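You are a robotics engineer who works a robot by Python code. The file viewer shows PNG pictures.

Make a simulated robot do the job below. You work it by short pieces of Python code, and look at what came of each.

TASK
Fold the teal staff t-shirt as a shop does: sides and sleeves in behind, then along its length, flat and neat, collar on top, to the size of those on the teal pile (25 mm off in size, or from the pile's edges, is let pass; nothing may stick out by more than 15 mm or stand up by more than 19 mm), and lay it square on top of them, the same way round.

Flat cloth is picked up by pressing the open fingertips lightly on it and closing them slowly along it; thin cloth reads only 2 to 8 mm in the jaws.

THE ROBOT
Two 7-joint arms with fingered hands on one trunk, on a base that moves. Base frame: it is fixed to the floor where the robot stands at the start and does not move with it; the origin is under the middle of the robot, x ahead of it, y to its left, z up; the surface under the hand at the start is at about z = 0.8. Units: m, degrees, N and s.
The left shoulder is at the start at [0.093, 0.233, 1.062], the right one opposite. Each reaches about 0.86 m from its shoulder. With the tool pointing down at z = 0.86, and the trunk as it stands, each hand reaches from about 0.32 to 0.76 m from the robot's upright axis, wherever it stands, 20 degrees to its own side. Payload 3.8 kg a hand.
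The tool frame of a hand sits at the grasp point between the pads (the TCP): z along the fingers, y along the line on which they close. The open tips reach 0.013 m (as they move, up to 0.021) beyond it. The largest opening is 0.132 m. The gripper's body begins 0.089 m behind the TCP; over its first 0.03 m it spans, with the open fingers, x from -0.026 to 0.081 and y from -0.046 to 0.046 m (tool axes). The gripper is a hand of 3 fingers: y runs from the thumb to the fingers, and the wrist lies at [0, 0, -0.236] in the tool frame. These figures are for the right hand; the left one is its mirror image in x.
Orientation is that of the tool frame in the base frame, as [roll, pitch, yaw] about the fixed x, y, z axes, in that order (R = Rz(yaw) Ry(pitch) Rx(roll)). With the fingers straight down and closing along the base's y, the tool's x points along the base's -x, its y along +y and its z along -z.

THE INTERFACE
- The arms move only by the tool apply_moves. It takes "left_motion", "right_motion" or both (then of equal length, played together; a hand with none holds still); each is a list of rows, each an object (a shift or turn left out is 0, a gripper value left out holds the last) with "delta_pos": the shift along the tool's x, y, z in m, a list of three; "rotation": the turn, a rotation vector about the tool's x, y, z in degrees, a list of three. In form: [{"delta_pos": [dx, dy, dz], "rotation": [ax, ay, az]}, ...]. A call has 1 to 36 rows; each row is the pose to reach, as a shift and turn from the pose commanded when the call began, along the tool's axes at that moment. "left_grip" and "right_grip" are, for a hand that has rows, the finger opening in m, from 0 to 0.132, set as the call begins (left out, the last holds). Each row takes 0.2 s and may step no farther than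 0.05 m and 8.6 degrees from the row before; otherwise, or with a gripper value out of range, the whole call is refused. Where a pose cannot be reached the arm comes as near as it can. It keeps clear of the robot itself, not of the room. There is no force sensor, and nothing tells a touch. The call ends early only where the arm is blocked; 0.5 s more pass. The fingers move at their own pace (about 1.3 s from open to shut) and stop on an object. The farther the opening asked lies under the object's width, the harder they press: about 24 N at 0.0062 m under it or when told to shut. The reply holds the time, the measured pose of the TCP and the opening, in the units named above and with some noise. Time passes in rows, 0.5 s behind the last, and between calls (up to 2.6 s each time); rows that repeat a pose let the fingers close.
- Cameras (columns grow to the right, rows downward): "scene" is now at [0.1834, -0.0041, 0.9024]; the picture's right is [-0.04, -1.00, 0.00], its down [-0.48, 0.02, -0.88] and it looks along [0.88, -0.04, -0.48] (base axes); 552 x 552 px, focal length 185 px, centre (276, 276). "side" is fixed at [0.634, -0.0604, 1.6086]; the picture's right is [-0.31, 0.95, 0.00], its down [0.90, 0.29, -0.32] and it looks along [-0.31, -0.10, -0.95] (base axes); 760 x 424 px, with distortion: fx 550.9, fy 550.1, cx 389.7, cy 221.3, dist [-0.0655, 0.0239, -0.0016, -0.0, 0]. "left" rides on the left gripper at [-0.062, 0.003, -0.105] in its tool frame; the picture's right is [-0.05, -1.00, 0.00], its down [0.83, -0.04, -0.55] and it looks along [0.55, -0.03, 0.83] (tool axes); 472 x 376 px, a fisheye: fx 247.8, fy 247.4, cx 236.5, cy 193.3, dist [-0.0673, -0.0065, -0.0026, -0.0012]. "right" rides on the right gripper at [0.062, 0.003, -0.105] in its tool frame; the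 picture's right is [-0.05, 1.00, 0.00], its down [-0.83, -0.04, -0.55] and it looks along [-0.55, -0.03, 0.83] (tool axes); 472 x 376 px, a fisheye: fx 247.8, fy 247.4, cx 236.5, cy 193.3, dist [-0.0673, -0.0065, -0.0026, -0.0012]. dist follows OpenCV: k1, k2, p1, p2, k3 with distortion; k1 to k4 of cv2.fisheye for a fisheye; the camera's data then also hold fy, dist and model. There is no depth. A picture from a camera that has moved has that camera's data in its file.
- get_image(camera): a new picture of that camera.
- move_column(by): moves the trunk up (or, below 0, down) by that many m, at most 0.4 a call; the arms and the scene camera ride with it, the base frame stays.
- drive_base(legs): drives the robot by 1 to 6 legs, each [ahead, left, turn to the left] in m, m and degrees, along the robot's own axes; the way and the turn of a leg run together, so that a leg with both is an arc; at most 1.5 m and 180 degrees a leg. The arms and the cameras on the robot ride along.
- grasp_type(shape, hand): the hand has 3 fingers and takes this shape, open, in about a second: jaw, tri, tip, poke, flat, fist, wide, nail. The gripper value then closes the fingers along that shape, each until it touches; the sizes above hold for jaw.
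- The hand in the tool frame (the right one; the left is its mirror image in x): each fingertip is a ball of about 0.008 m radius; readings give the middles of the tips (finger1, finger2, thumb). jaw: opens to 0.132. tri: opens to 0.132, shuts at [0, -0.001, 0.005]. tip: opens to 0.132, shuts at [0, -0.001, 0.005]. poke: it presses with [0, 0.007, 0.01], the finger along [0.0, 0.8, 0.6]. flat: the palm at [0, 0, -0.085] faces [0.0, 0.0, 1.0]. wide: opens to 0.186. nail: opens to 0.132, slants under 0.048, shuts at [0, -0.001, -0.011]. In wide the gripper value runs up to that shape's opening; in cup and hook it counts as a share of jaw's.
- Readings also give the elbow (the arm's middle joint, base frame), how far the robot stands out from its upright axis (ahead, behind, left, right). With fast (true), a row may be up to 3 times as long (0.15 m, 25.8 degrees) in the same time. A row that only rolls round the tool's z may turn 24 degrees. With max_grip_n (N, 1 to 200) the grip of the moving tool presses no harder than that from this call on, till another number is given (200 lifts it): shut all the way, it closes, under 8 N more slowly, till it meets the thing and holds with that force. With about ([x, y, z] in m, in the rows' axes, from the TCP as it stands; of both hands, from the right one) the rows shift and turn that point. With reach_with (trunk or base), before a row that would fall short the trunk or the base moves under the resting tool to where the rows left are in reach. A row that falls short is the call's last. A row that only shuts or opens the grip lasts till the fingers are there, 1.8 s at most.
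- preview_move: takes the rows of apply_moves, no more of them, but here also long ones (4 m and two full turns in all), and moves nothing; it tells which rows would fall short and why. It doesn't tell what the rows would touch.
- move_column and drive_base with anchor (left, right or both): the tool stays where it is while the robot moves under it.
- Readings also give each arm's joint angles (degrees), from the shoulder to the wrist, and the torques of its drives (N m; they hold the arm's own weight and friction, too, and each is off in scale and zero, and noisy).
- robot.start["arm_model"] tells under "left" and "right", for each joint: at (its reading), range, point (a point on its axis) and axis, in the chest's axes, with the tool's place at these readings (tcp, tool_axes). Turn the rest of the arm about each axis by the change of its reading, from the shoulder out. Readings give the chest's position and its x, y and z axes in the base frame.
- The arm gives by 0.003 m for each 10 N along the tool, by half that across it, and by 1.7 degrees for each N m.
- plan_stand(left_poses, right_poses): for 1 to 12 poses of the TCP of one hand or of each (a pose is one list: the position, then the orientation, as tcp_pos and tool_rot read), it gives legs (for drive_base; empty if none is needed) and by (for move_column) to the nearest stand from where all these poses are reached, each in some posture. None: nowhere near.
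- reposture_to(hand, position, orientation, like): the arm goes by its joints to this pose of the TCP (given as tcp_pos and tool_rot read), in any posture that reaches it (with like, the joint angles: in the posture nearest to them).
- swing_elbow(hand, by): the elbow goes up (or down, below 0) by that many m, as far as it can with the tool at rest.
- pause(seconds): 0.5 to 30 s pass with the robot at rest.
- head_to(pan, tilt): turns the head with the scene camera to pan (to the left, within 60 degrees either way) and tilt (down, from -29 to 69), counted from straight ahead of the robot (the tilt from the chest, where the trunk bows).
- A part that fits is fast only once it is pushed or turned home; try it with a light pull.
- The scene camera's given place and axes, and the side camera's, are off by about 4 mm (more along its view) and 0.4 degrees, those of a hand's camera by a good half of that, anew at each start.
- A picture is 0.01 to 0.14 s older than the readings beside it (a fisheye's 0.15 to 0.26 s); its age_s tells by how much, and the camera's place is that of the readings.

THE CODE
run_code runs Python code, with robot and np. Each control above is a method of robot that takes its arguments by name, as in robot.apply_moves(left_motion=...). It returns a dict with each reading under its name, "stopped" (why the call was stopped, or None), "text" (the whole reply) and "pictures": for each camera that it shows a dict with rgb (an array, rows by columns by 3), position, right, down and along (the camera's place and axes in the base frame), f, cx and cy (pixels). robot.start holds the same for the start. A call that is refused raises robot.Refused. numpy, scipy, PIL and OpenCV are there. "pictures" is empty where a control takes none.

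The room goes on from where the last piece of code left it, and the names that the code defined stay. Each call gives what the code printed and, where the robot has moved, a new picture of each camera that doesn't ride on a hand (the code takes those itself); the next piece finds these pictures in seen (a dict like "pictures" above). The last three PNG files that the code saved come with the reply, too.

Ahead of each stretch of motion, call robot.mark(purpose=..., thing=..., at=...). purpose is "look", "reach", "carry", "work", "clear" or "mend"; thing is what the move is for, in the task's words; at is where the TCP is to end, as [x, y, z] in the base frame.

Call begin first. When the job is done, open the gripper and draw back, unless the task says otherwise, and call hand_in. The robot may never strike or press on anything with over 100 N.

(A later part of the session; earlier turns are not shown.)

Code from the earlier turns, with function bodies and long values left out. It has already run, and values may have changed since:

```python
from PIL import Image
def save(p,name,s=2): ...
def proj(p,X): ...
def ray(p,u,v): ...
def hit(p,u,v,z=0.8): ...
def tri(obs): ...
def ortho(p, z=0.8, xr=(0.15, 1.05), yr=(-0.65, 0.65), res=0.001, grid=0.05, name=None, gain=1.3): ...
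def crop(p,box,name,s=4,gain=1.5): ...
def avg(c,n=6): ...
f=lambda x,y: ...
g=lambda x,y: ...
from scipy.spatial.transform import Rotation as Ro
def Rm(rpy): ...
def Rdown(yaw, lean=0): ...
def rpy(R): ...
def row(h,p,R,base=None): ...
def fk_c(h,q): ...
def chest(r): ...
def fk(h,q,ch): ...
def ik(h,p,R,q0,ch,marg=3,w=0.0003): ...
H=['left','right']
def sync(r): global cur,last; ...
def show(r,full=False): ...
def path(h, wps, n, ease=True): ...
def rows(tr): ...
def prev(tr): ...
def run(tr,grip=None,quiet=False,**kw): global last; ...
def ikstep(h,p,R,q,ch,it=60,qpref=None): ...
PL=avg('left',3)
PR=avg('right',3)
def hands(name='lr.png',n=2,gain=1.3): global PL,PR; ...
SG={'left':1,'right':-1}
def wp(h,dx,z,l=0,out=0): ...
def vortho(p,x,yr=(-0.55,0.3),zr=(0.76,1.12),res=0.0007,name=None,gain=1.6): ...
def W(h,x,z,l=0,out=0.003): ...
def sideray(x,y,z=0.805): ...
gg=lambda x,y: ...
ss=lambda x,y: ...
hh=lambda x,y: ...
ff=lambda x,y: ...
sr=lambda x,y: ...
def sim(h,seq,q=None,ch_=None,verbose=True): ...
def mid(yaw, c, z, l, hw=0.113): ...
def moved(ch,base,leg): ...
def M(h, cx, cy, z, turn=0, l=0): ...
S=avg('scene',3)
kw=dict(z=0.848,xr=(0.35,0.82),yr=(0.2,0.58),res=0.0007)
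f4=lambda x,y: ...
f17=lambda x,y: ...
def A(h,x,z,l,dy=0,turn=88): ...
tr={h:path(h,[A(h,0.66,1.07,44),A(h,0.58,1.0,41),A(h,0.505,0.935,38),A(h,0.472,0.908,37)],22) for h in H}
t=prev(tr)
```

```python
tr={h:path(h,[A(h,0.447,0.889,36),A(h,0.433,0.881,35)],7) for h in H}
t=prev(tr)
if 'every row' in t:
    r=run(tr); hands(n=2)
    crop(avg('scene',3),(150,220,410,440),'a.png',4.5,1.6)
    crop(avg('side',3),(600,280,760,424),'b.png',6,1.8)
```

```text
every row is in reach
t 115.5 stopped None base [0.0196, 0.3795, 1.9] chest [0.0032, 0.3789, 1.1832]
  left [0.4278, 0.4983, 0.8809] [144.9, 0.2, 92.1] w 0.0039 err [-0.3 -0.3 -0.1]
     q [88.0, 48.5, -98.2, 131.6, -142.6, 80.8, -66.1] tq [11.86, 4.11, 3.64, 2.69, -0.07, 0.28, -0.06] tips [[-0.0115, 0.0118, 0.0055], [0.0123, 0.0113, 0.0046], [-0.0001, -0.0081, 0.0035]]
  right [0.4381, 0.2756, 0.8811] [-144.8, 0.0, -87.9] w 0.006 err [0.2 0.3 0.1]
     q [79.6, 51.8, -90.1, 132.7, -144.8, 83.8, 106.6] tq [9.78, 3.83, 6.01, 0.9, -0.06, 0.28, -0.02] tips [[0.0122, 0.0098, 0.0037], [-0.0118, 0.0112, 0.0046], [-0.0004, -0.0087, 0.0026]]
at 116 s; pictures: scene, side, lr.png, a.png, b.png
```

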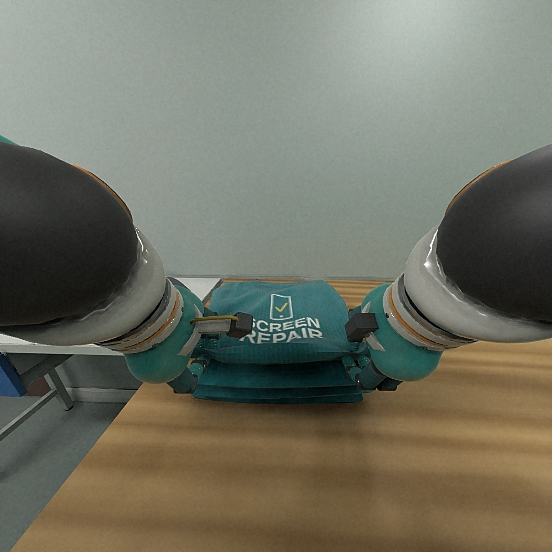

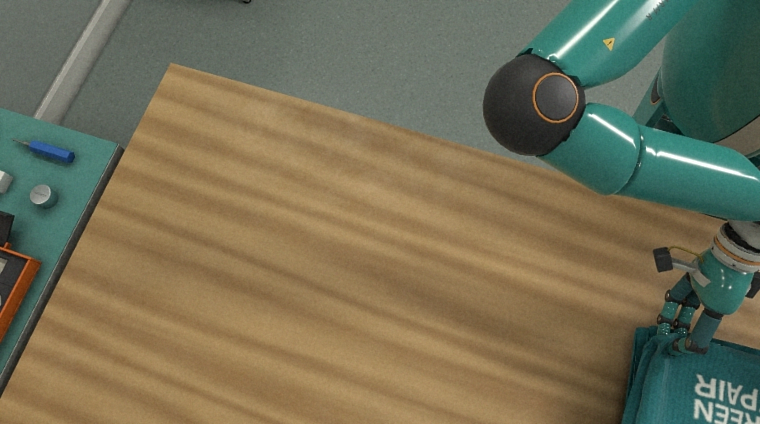

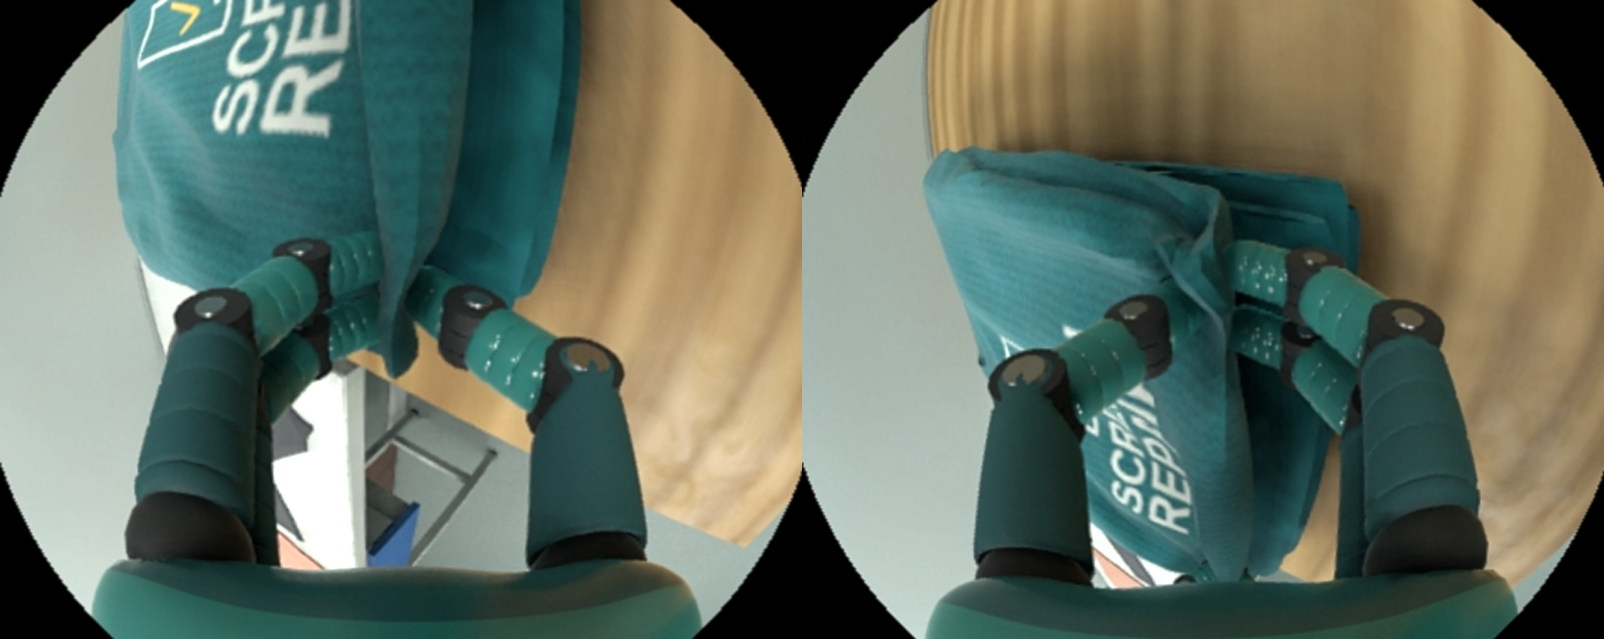

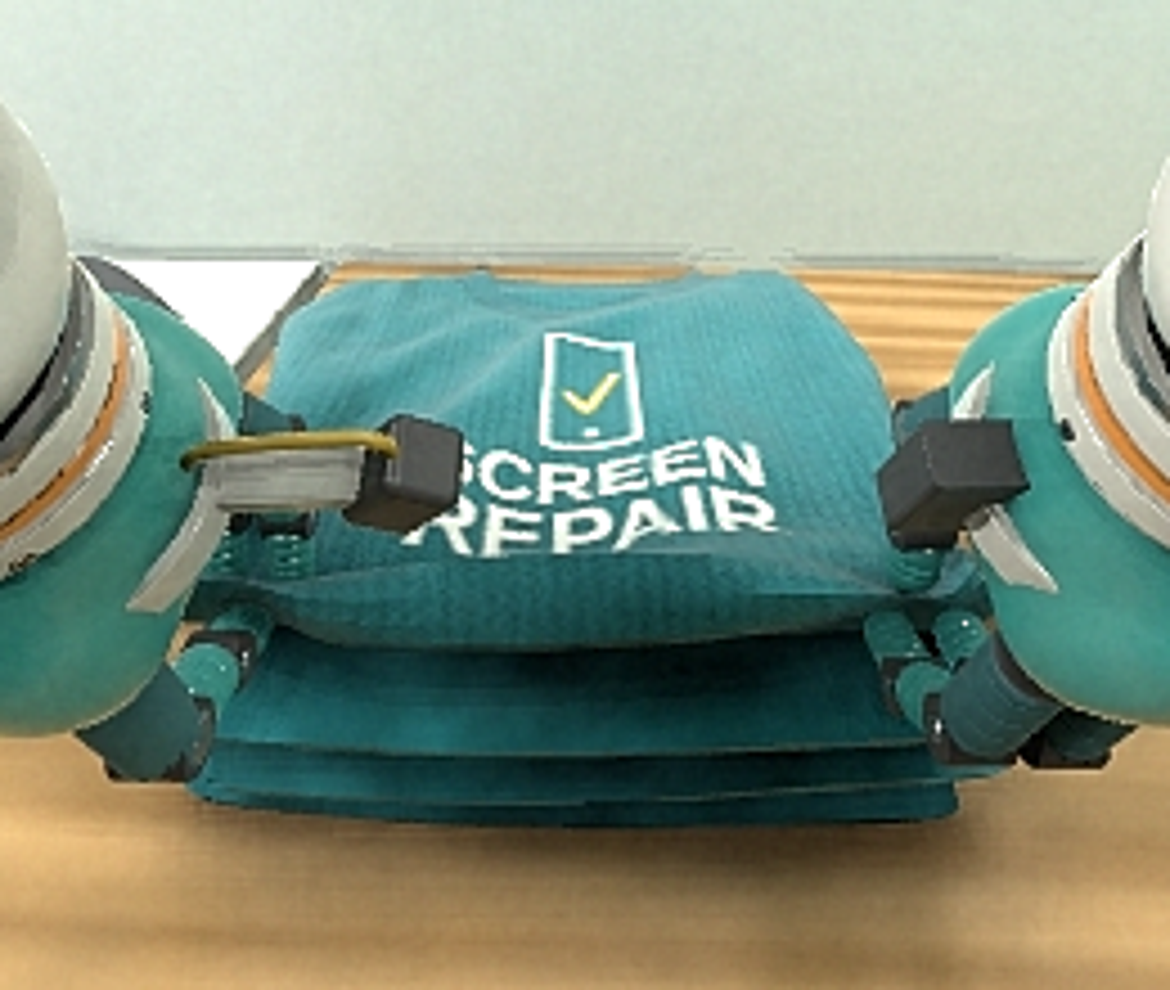

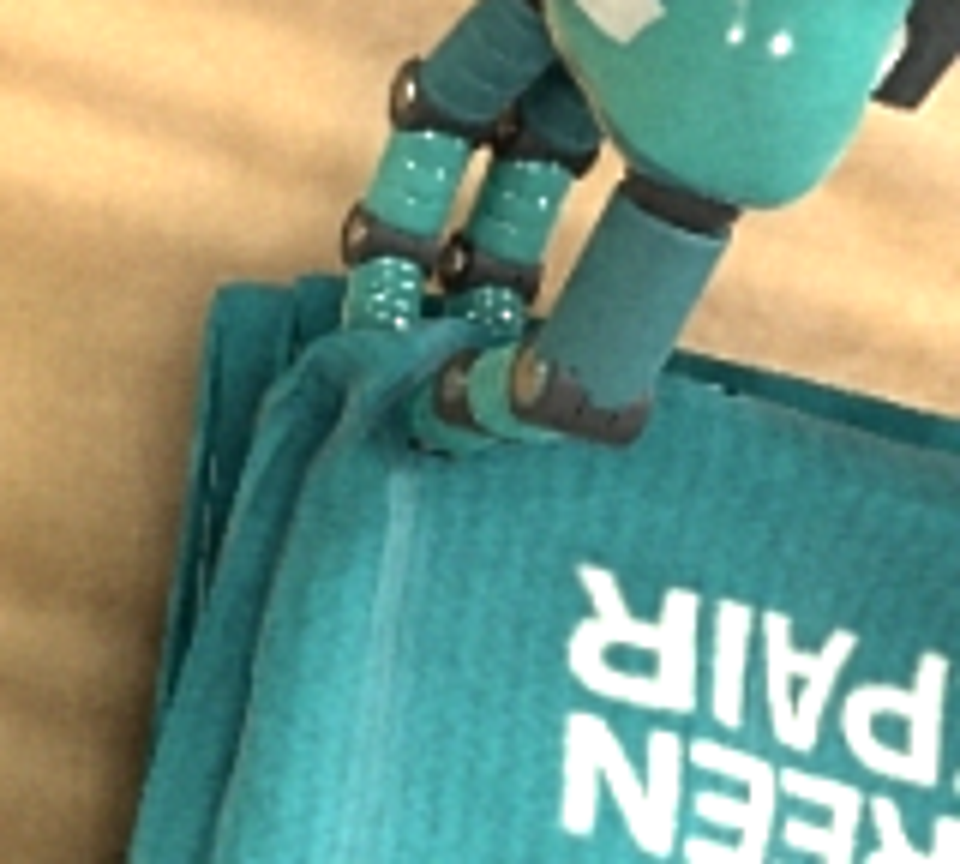

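```python
S=avg('scene',4);SD=avg('side',4);PL=avg('left',4);PR=avg('right',4)
f45=lambda x,y:(150+x/4.5-0.5,220+y/4.5-0.5); f6=lambda x,y:(600+x/6-0.5,280+y/6-0.5)
print('phone top-left',tri([(S,*f45(547,336)),(PL,*f17(139,68))]))
print('phone bottom-left',tri([(S,*f45(543,446)),(PL,*f17(223,32))]))
print('N top right',tri([(S,*f45(752,445)),(SD,*f6(566,830))]))
print('N bottom right',tri([(S,*f45(765,482)),(SD,*f6(570,715))]))
crop(PR,(55,70,340,350),'a.png',4.5,1.7)
crop(PL,(55,0,350,240),'b.png',4.5,1.7)
```

```text
phone top-left (array([0.643, 0.412, 0.879]), [0.0041, 0.0041])
phone bottom-left (array([0.534, 0.409, 0.877]), [0.0038, 0.0038])
N top right (array([0.534, 0.317, 0.882]), [0.0033, 0.0033])
N bottom right (array([0.51 , 0.315, 0.88 ]), [0.0035, 0.0035])
at 118 s; pictures: a.png, b.png
```

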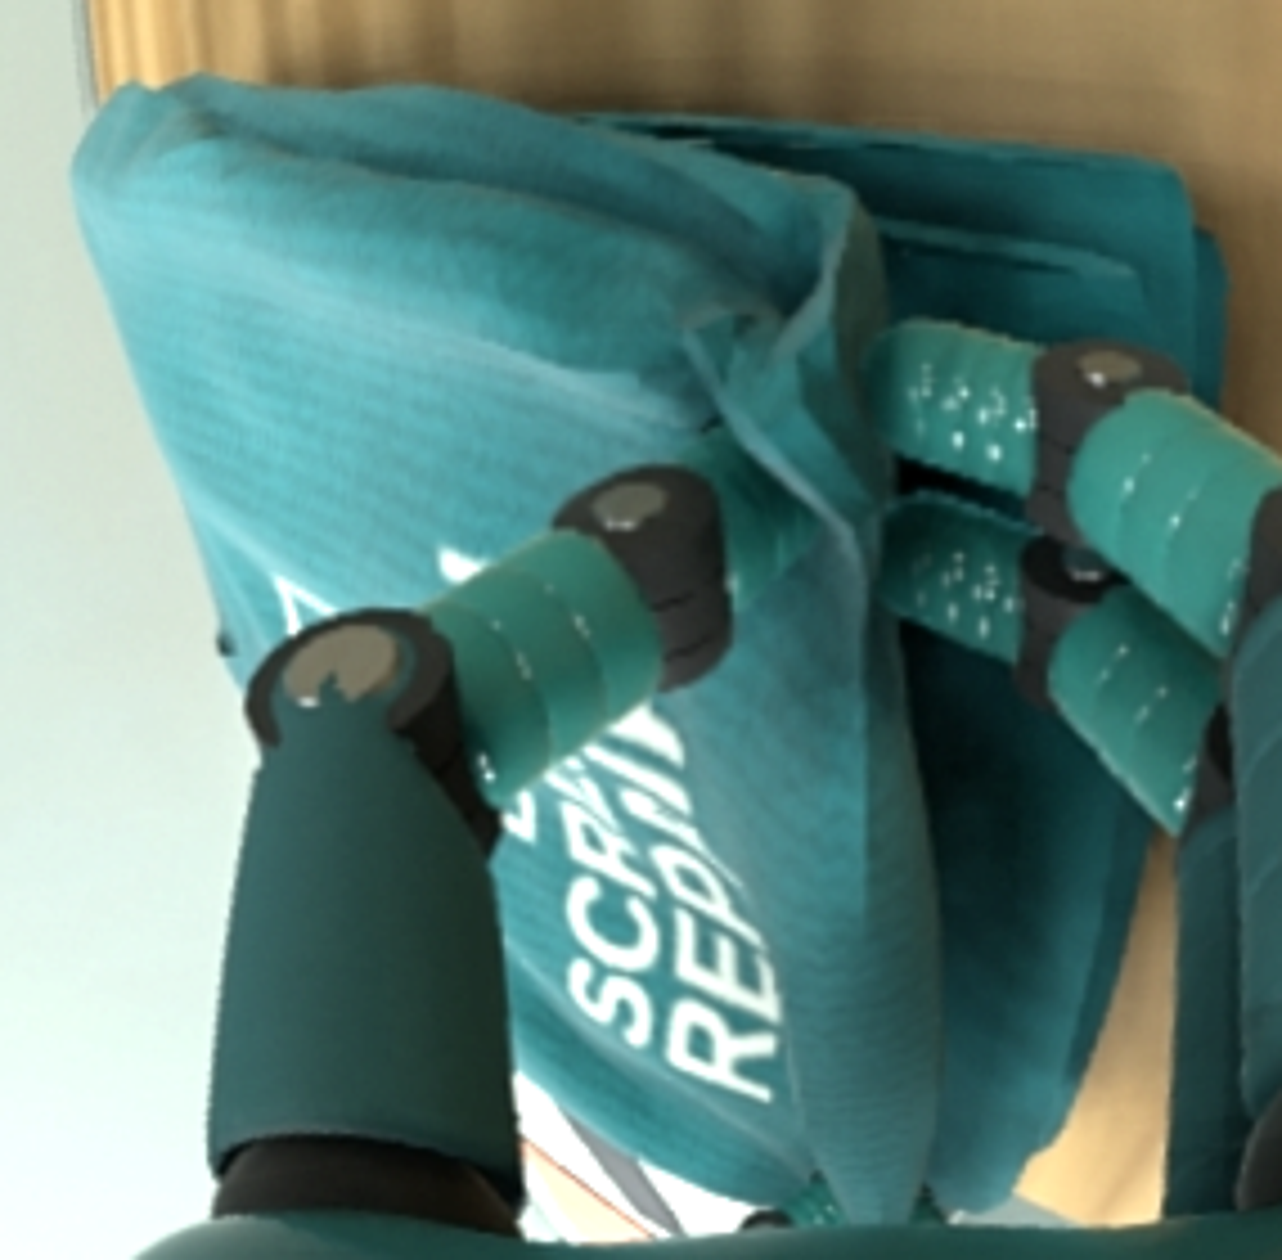

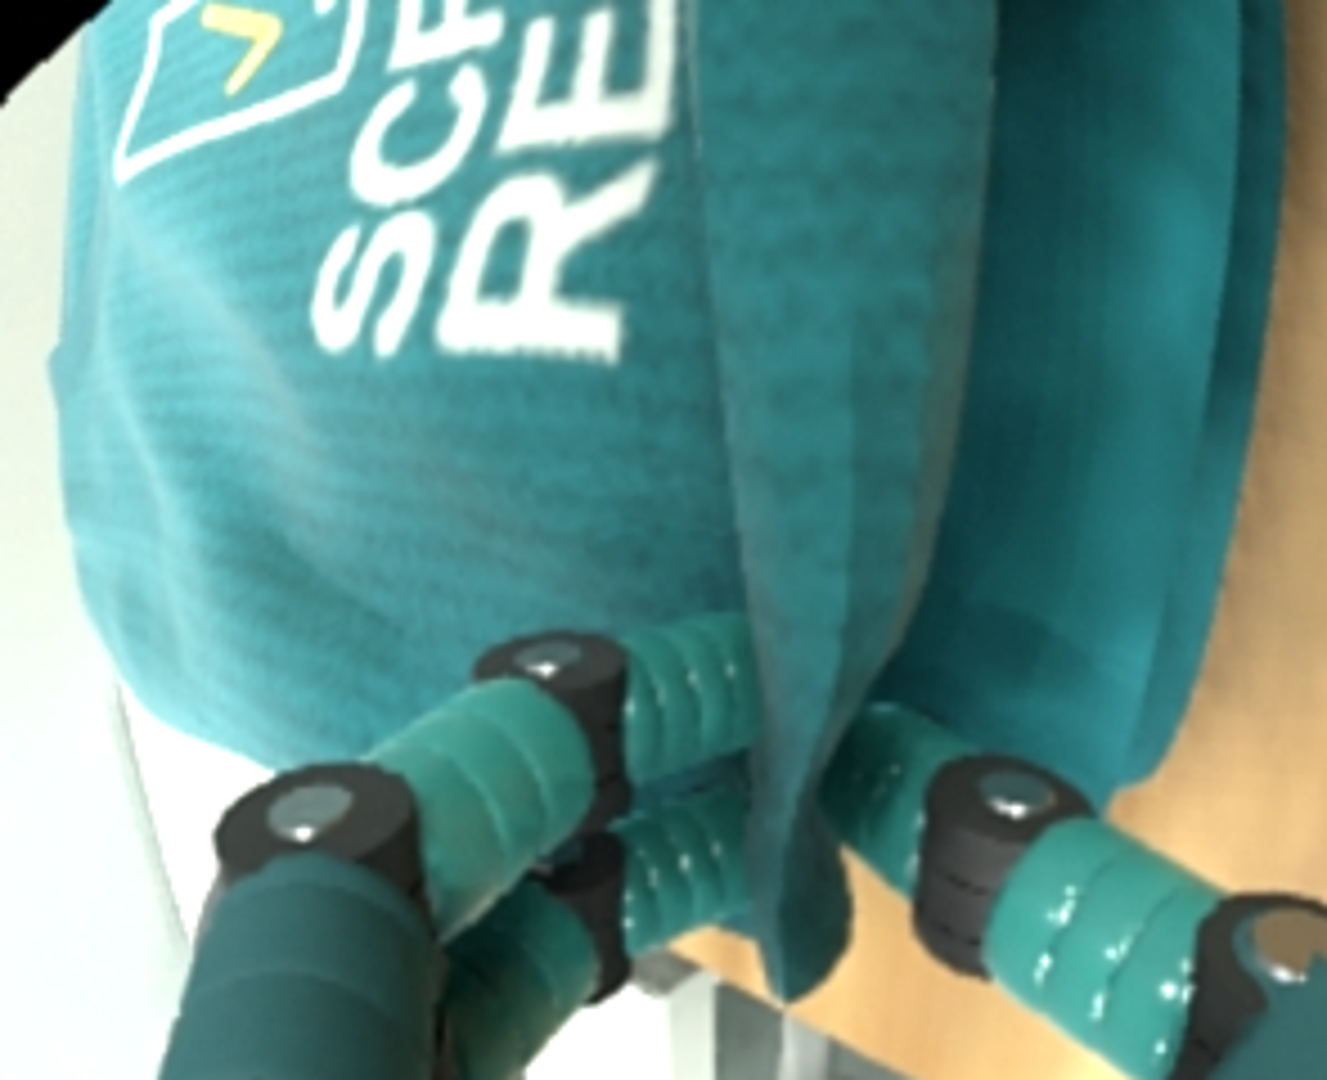

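```python
robot.mark(purpose="clear",thing="folded t-shirt on the pile",at=[0.48,0.23,1.03])
def B(h,x,z,l,out):
    p,R=A(h,x,z,l); return p+np.array([0,SG[h]*out,0]),R
tr={h:[B(h,0.433,0.882,35,0),B(h,0.431,0.884,35,0),B(h,0.426,0.888,35,0),B(h,0.417,0.897,34,0),B(h,0.407,0.913,32,0.002),B(h,0.402,0.938,28,0.006),B(h,0.408,0.968,22,0.014),B(h,0.425,0.997,16,0.025),B(h,0.45,1.018,10,0.036),B(h,0.47,1.028,6,0.043),B(h,0.48,1.03,4,0.045)] for h in H}
t=prev(tr)
if 'every row' in t:
    r=run(tr,grip=0.05); hands(n=4)
    S=avg('scene',4);SD=avg('side',4)
    crop(S,(170,250,390,420),'a.png',6,1.6)
    crop(SD,(600,280,760,424),'b.png',6,1.8)
```

```text
every row is in reach
t 120.4 stopped None base [0.0195, 0.3795, 1.9] chest [0.0034, 0.379, 1.1829]
  left [0.475, 0.5452, 1.0304] [175.8, 0.3, 91.9] w 0.0507 err [-0.1 -0.1  0.4]
     q [102.7, 59.8, -82.4, 103.5, -79.2, 82.8, -115.4] tq [14.16, 4.54, 4.97, -0.75, -0.12, -0.02, -0.06] tips [[-0.0125, 0.0328, 0.0051], [0.0127, 0.0325, 0.0048], [0.0004, -0.034, 0.0039]]
  right [0.4844, 0.2315, 1.0304] [-175.9, 0.1, -87.8] w 0.0505 err [-0.5 -0.4  0.4]
     q [95.7, 61.1, -73.3, 104.5, -82.8, 88.4, 64.0] tq [12.73, 3.83, 8.29, -0.82, -0.07, 0.02, -0.01] tips [[0.0122, 0.0327, 0.0047], [-0.0123, 0.0333, 0.0042], [0.0007, -0.0354, 0.004]]
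at 120 s; pictures: scene, side, lr.png, a.png, b.png
```

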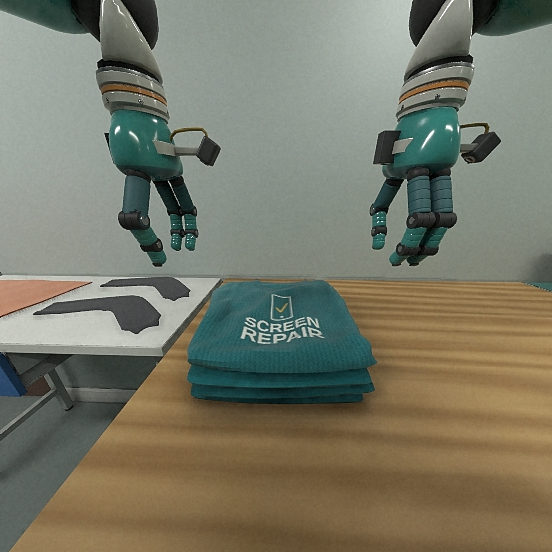

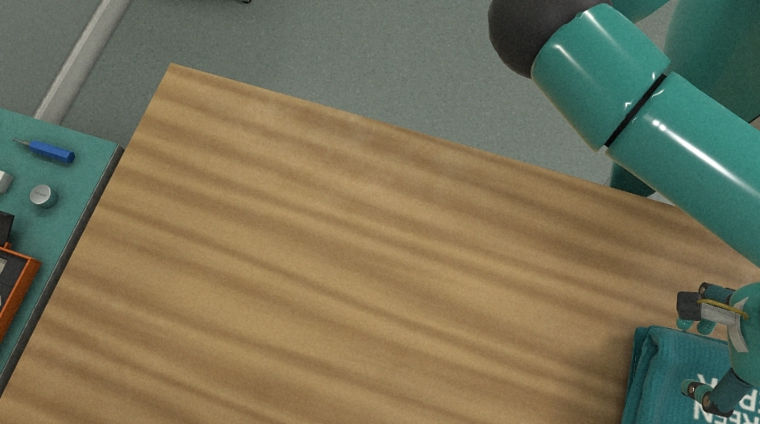

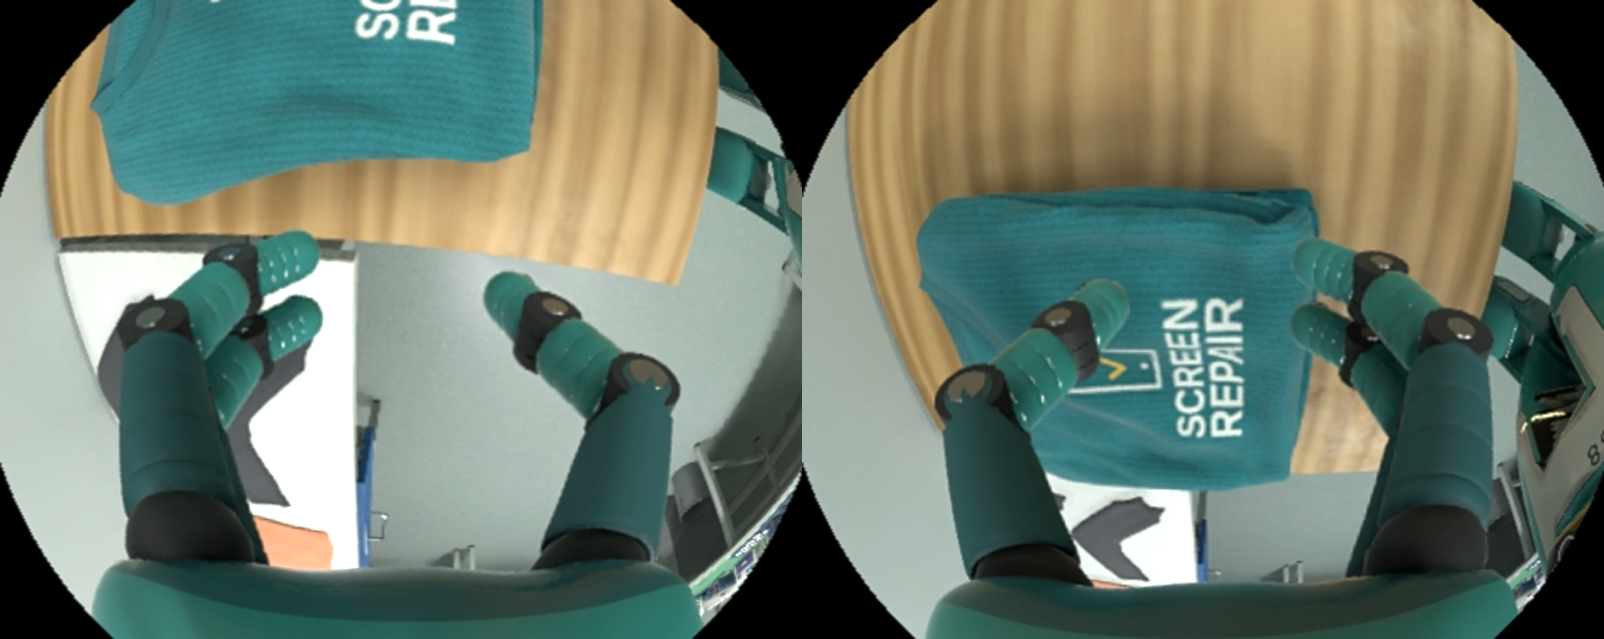

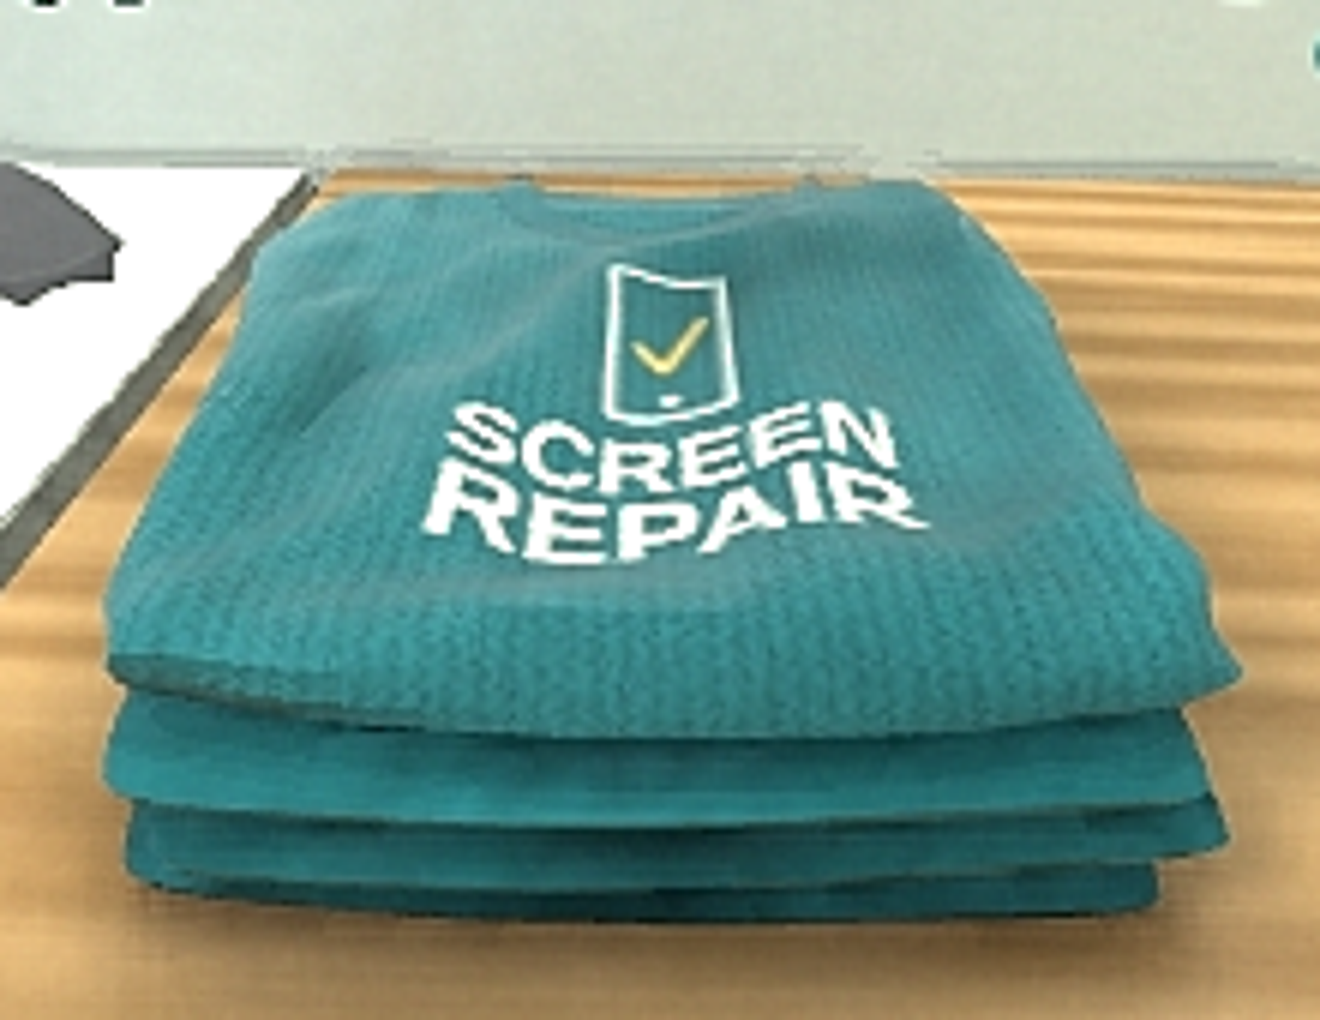

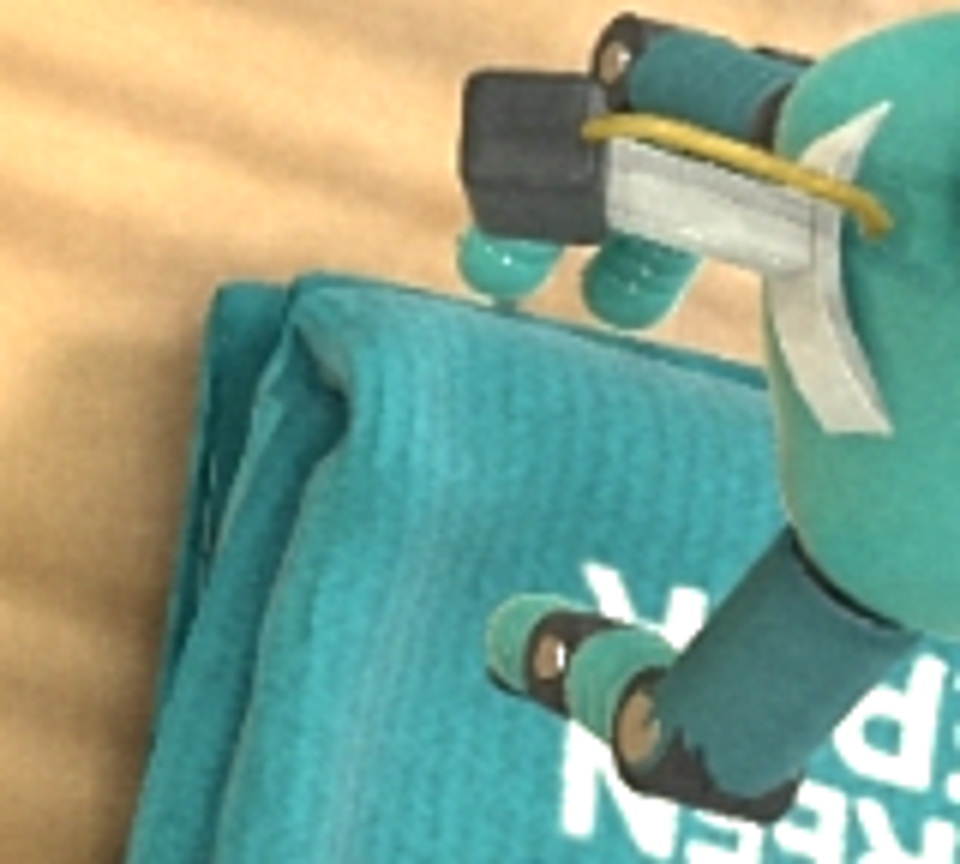

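```python
kw=dict(z=0.875,xr=(0.37,0.82),yr=(0.2,0.6),res=0.0006,grid=0.025)
Image.fromarray(np.hstack([ortho(PL,**kw),ortho(PR,**kw)])).save('o.png')
crop(PR,(50,90,330,300),'a.png',5,1.7)
crop(PL,(40,0,340,140),'b.png',5,1.7)
F1=dict(L=PL,R=PR,S=S,SD=SD)
```

```text
at 120 s; pictures: o.png, a.png, b.png
```

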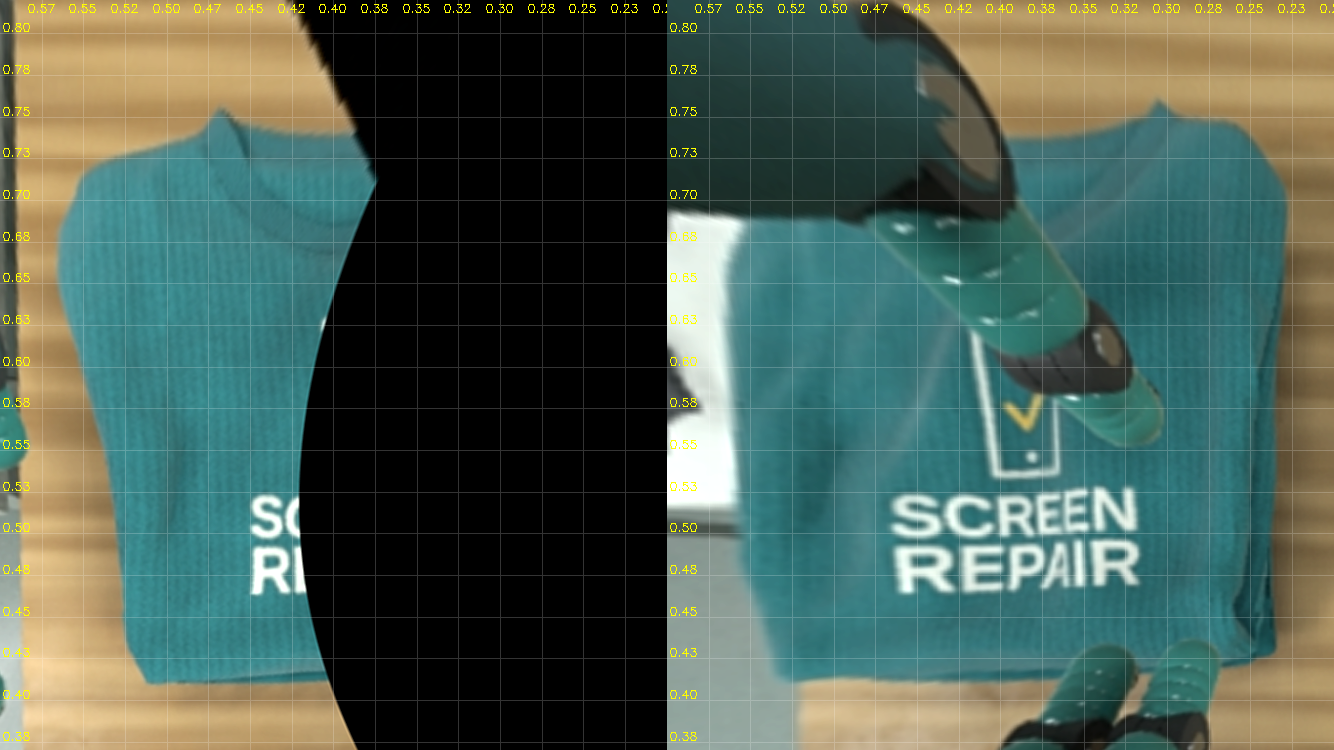

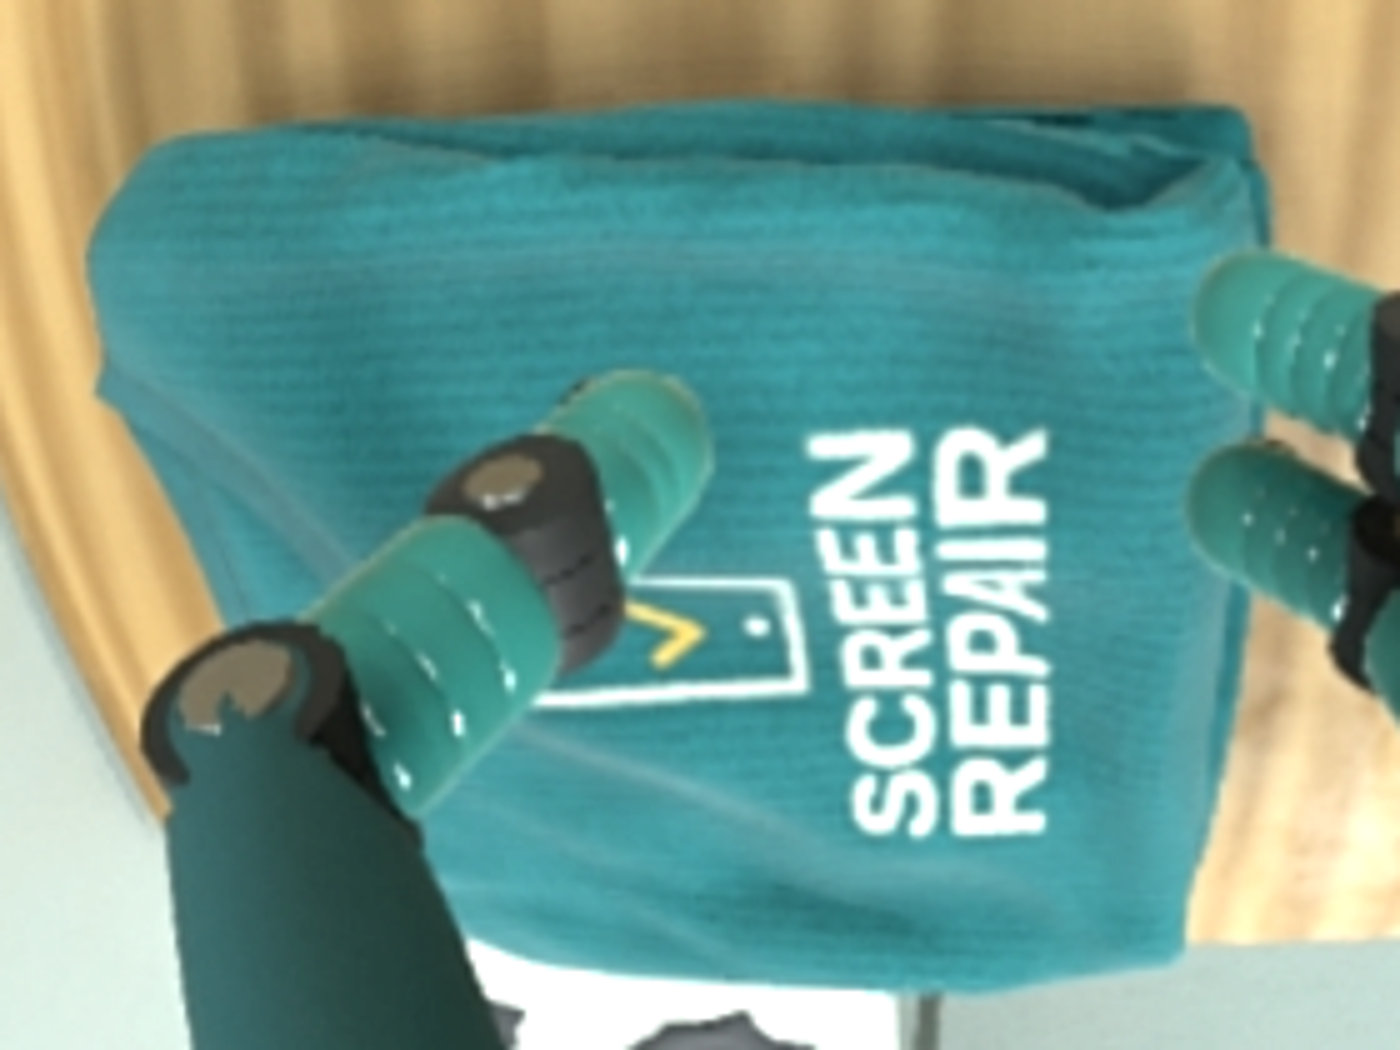

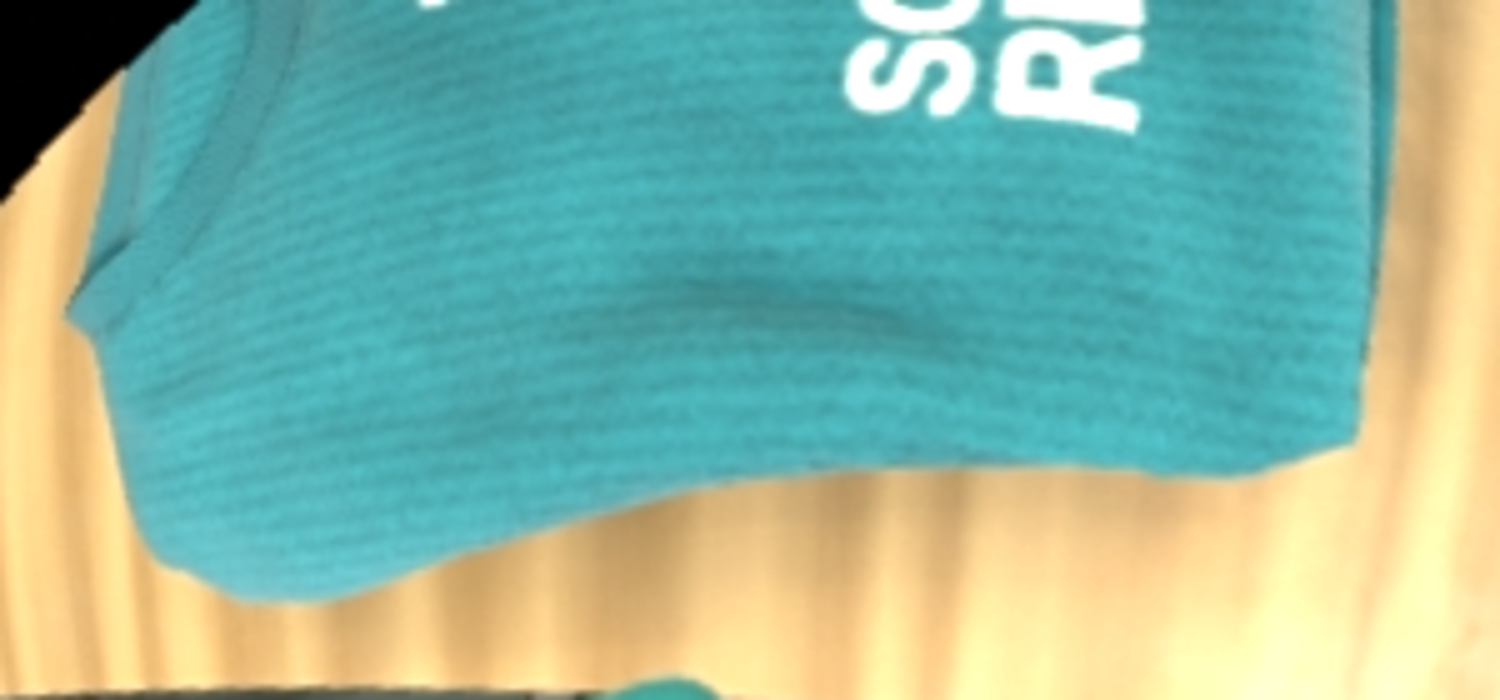

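```python
s6=lambda x,y:(170+x/6-0.5,250+y/6-0.5); r5=lambda x,y:(50+x/5-0.5,90+y/5-0.5); l5=lambda x,y:(40+x/5-0.5,y/5-0.5)
for n,o in [('R bottom-left',[(S,*s6(425,533)),(PR,*r5(1045,832)),(PL,*l5(1137,132))]),('R bottom-right',[(S,*s6(928,527)),(PR,*r5(1047,430))]),('phone bl',[(S,*s6(607,413)),(PR,*r5(806,690))]),('phone br',[(S,*s6(737,400)),(PR,*r5(790,582))]),
  ('neck L',[(S,*s6(530,180)),(PL,*l5(67,315))]),('neck R',[(S,*s6(812,176)),(PR,*r5(96,392))]),('corner near R',[(S,*s6(1242,675)),(PR,*r5(1232,155)),(SD,*f6(290,295))]),('corner near L',[(S,*s6(110,660)),(PL,*l5(1357,440))]),
  ('far R corner',[(S,*s6(915,182)),(PR,*r5(90,255))]),('left bulge',[(S,*s6(252,262)),(PL,*l5(300,603))]),('right bulge',[(S,*s6(1000,250)),(PR,*r5(175,137))])]:
    print(n,tri(o))
```

```text
R bottom-left (array([0.464, 0.451, 0.887]), [0.0025, 0.0022, 0.0007])
R bottom-right (array([0.472, 0.315, 0.886]), [0.0041, 0.0041])
phone bl (array([0.536, 0.407, 0.877]), [0.0038, 0.0038])
phone br (array([0.536, 0.364, 0.883]), [0.004, 0.004])
neck L (array([0.754, 0.466, 0.876]), [0.0033, 0.0033])
neck R (array([0.77 , 0.312, 0.871]), [0.0058, 0.0058])
corner near R (array([0.434, 0.245, 0.873]), [0.0052, 0.0044, 0.0051])
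corner near L (array([0.414, 0.51 , 0.894]), [0.0015, 0.0015])
far R corner (array([0.747, 0.263, 0.877]), [0.0059, 0.0059])
left bulge (array([0.66 , 0.569, 0.875]), [0.0035, 0.0035])
right bulge (array([0.71 , 0.232, 0.862]), [0.0012, 0.0012])
at 120 s; pictures: none, as the robot has not moved
```

```python
robot.mark(purpose="mend",thing="sides of the t-shirt, rolled outward at the collar end",at=[0.67,0.16,0.91])
r=robot.move_column(by=-0.085); sync(r); show(r); ch=chest(r); print(r['chest axes'])
def tilt(h,t,yaw=182,l=0):
    # t>0: fingers point in toward the pile
    return Ro.from_euler('x',-SG[h]*t,degrees=True).as_matrix()@Rdown(yaw,-l)
tr={'left':path('left',[((0.52,0.59,0.96),Rdown(62)),((0.58,0.63,0.95),tilt('left',15,122)),((0.63,0.655,0.915),tilt('left',35))],30),
    'right':path('right',[((0.55,0.18,0.945),tilt('right',12)),((0.64,0.14,0.915),tilt('right',35))],30)}
t=prev(tr)
if 'every row' in t:
    r=run(tr); hands(n=4,gain=1.6)
    S=avg('scene',4); crop(S,(150,200,410,400),'a.png',5.5,1.6)
```

```text
t 122.0 stopped None base [0.0195, 0.3795, 1.9] chest [0.0557, 0.381, 1.0957]
  left [0.4749, 0.5459, 0.9471] [175.7, 0.1, 92.0] w 0.0507 err [0. 0. 0.]
     q [100.1, 63.2, -53.5, 115.8, -86.8, 101.6, -104.9] tq [12.87, 5.27, 5.09, -0.15, -0.14, 0.0, -0.08] tips [[-0.0125, 0.0328, 0.0051], [0.0127, 0.0325, 0.0048], [0.0004, -0.034, 0.0039]]
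  right [0.4844, 0.2316, 0.9471] [-175.9, 0.2, -88.2] w 0.0505 err [0. 0. 0.]
     q [97.5, 64.9, -50.7, 116.6, -86.8, 102.7, 73.9] tq [11.08, 4.51, 7.67, -0.9, -0.11, 0.04, -0.09] tips [[0.0122, 0.0327, 0.0047], [-0.0123, 0.0333, 0.0042], [0.0007, -0.0354, 0.004]]
[[0.9099, 0.0329, -0.4135], [-0.0361, 0.9993, 0.0], [0.4133, 0.0149, 0.9105]]
left hand would fall short: row 30 (row 30: joint 7 at its end (1 is at the shoulder); short by 0.002 m and 142.0 degrees; another posture of the arm reaches the last pose; with reach_with the robot looks for a place from which the rows are in reach)
at 122 s; pictures: scene, side
```

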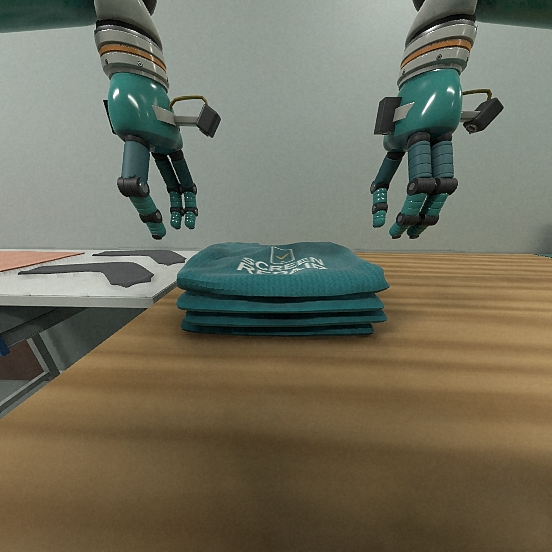

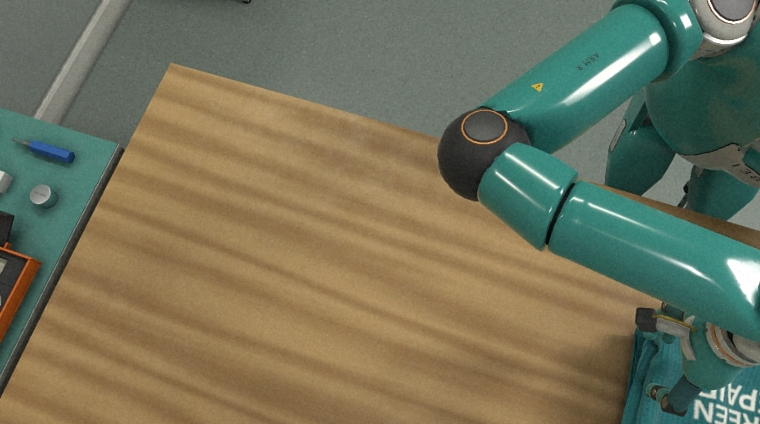

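```python
tr={'left':path('left',[((0.52,0.59,0.96),Rdown(58)),((0.58,0.63,0.95),tilt('left',15,116)),((0.63,0.655,0.915),tilt('left',35,174))],30),
    'right':path('right',[((0.55,0.18,0.945),tilt('right',12)),((0.64,0.14,0.915),tilt('right',35))],30)}
t=prev(tr)
if 'every row' in t:
    r=run(tr); hands(n=4,gain=1.6)
    S=avg('scene',4); crop(S,(150,200,410,370),'a.png',5.5,1.6)
```

```text
every row is in reach
t 128.4 stopped None base [0.0195, 0.3795, 1.9] chest [0.0558, 0.381, 1.0962]
  left [0.6304, 0.655, 0.9124] [-176.0, -34.6, -97.0] w 0.0507 err [ 0.4  0.  -2.6]
     q [92.3, 65.1, -55.3, 61.0, -62.5, 86.1, 8.5] tq [14.96, 8.4, 4.9, 1.75, 0.59, 0.14, -0.09] tips [[-0.0125, 0.0328, 0.0051], [0.0127, 0.0325, 0.0048], [0.0004, -0.034, 0.0039]]
  right [0.6401, 0.1412, 0.9133] [-178.7, 34.8, -87.2] w 0.0505 err [ 0.1  1.2 -1.7]
     q [85.0, 65.7, -43.1, 66.5, -69.2, 87.6, 18.9] tq [12.4, 8.54, 8.05, 0.68, 0.43, -0.16, 0.01] tips [[0.0122, 0.0327, 0.0047], [-0.0123, 0.0333, 0.0042], [0.0007, -0.0354, 0.004]]
at 128 s; pictures: scene, side, lr.png, a.png
```

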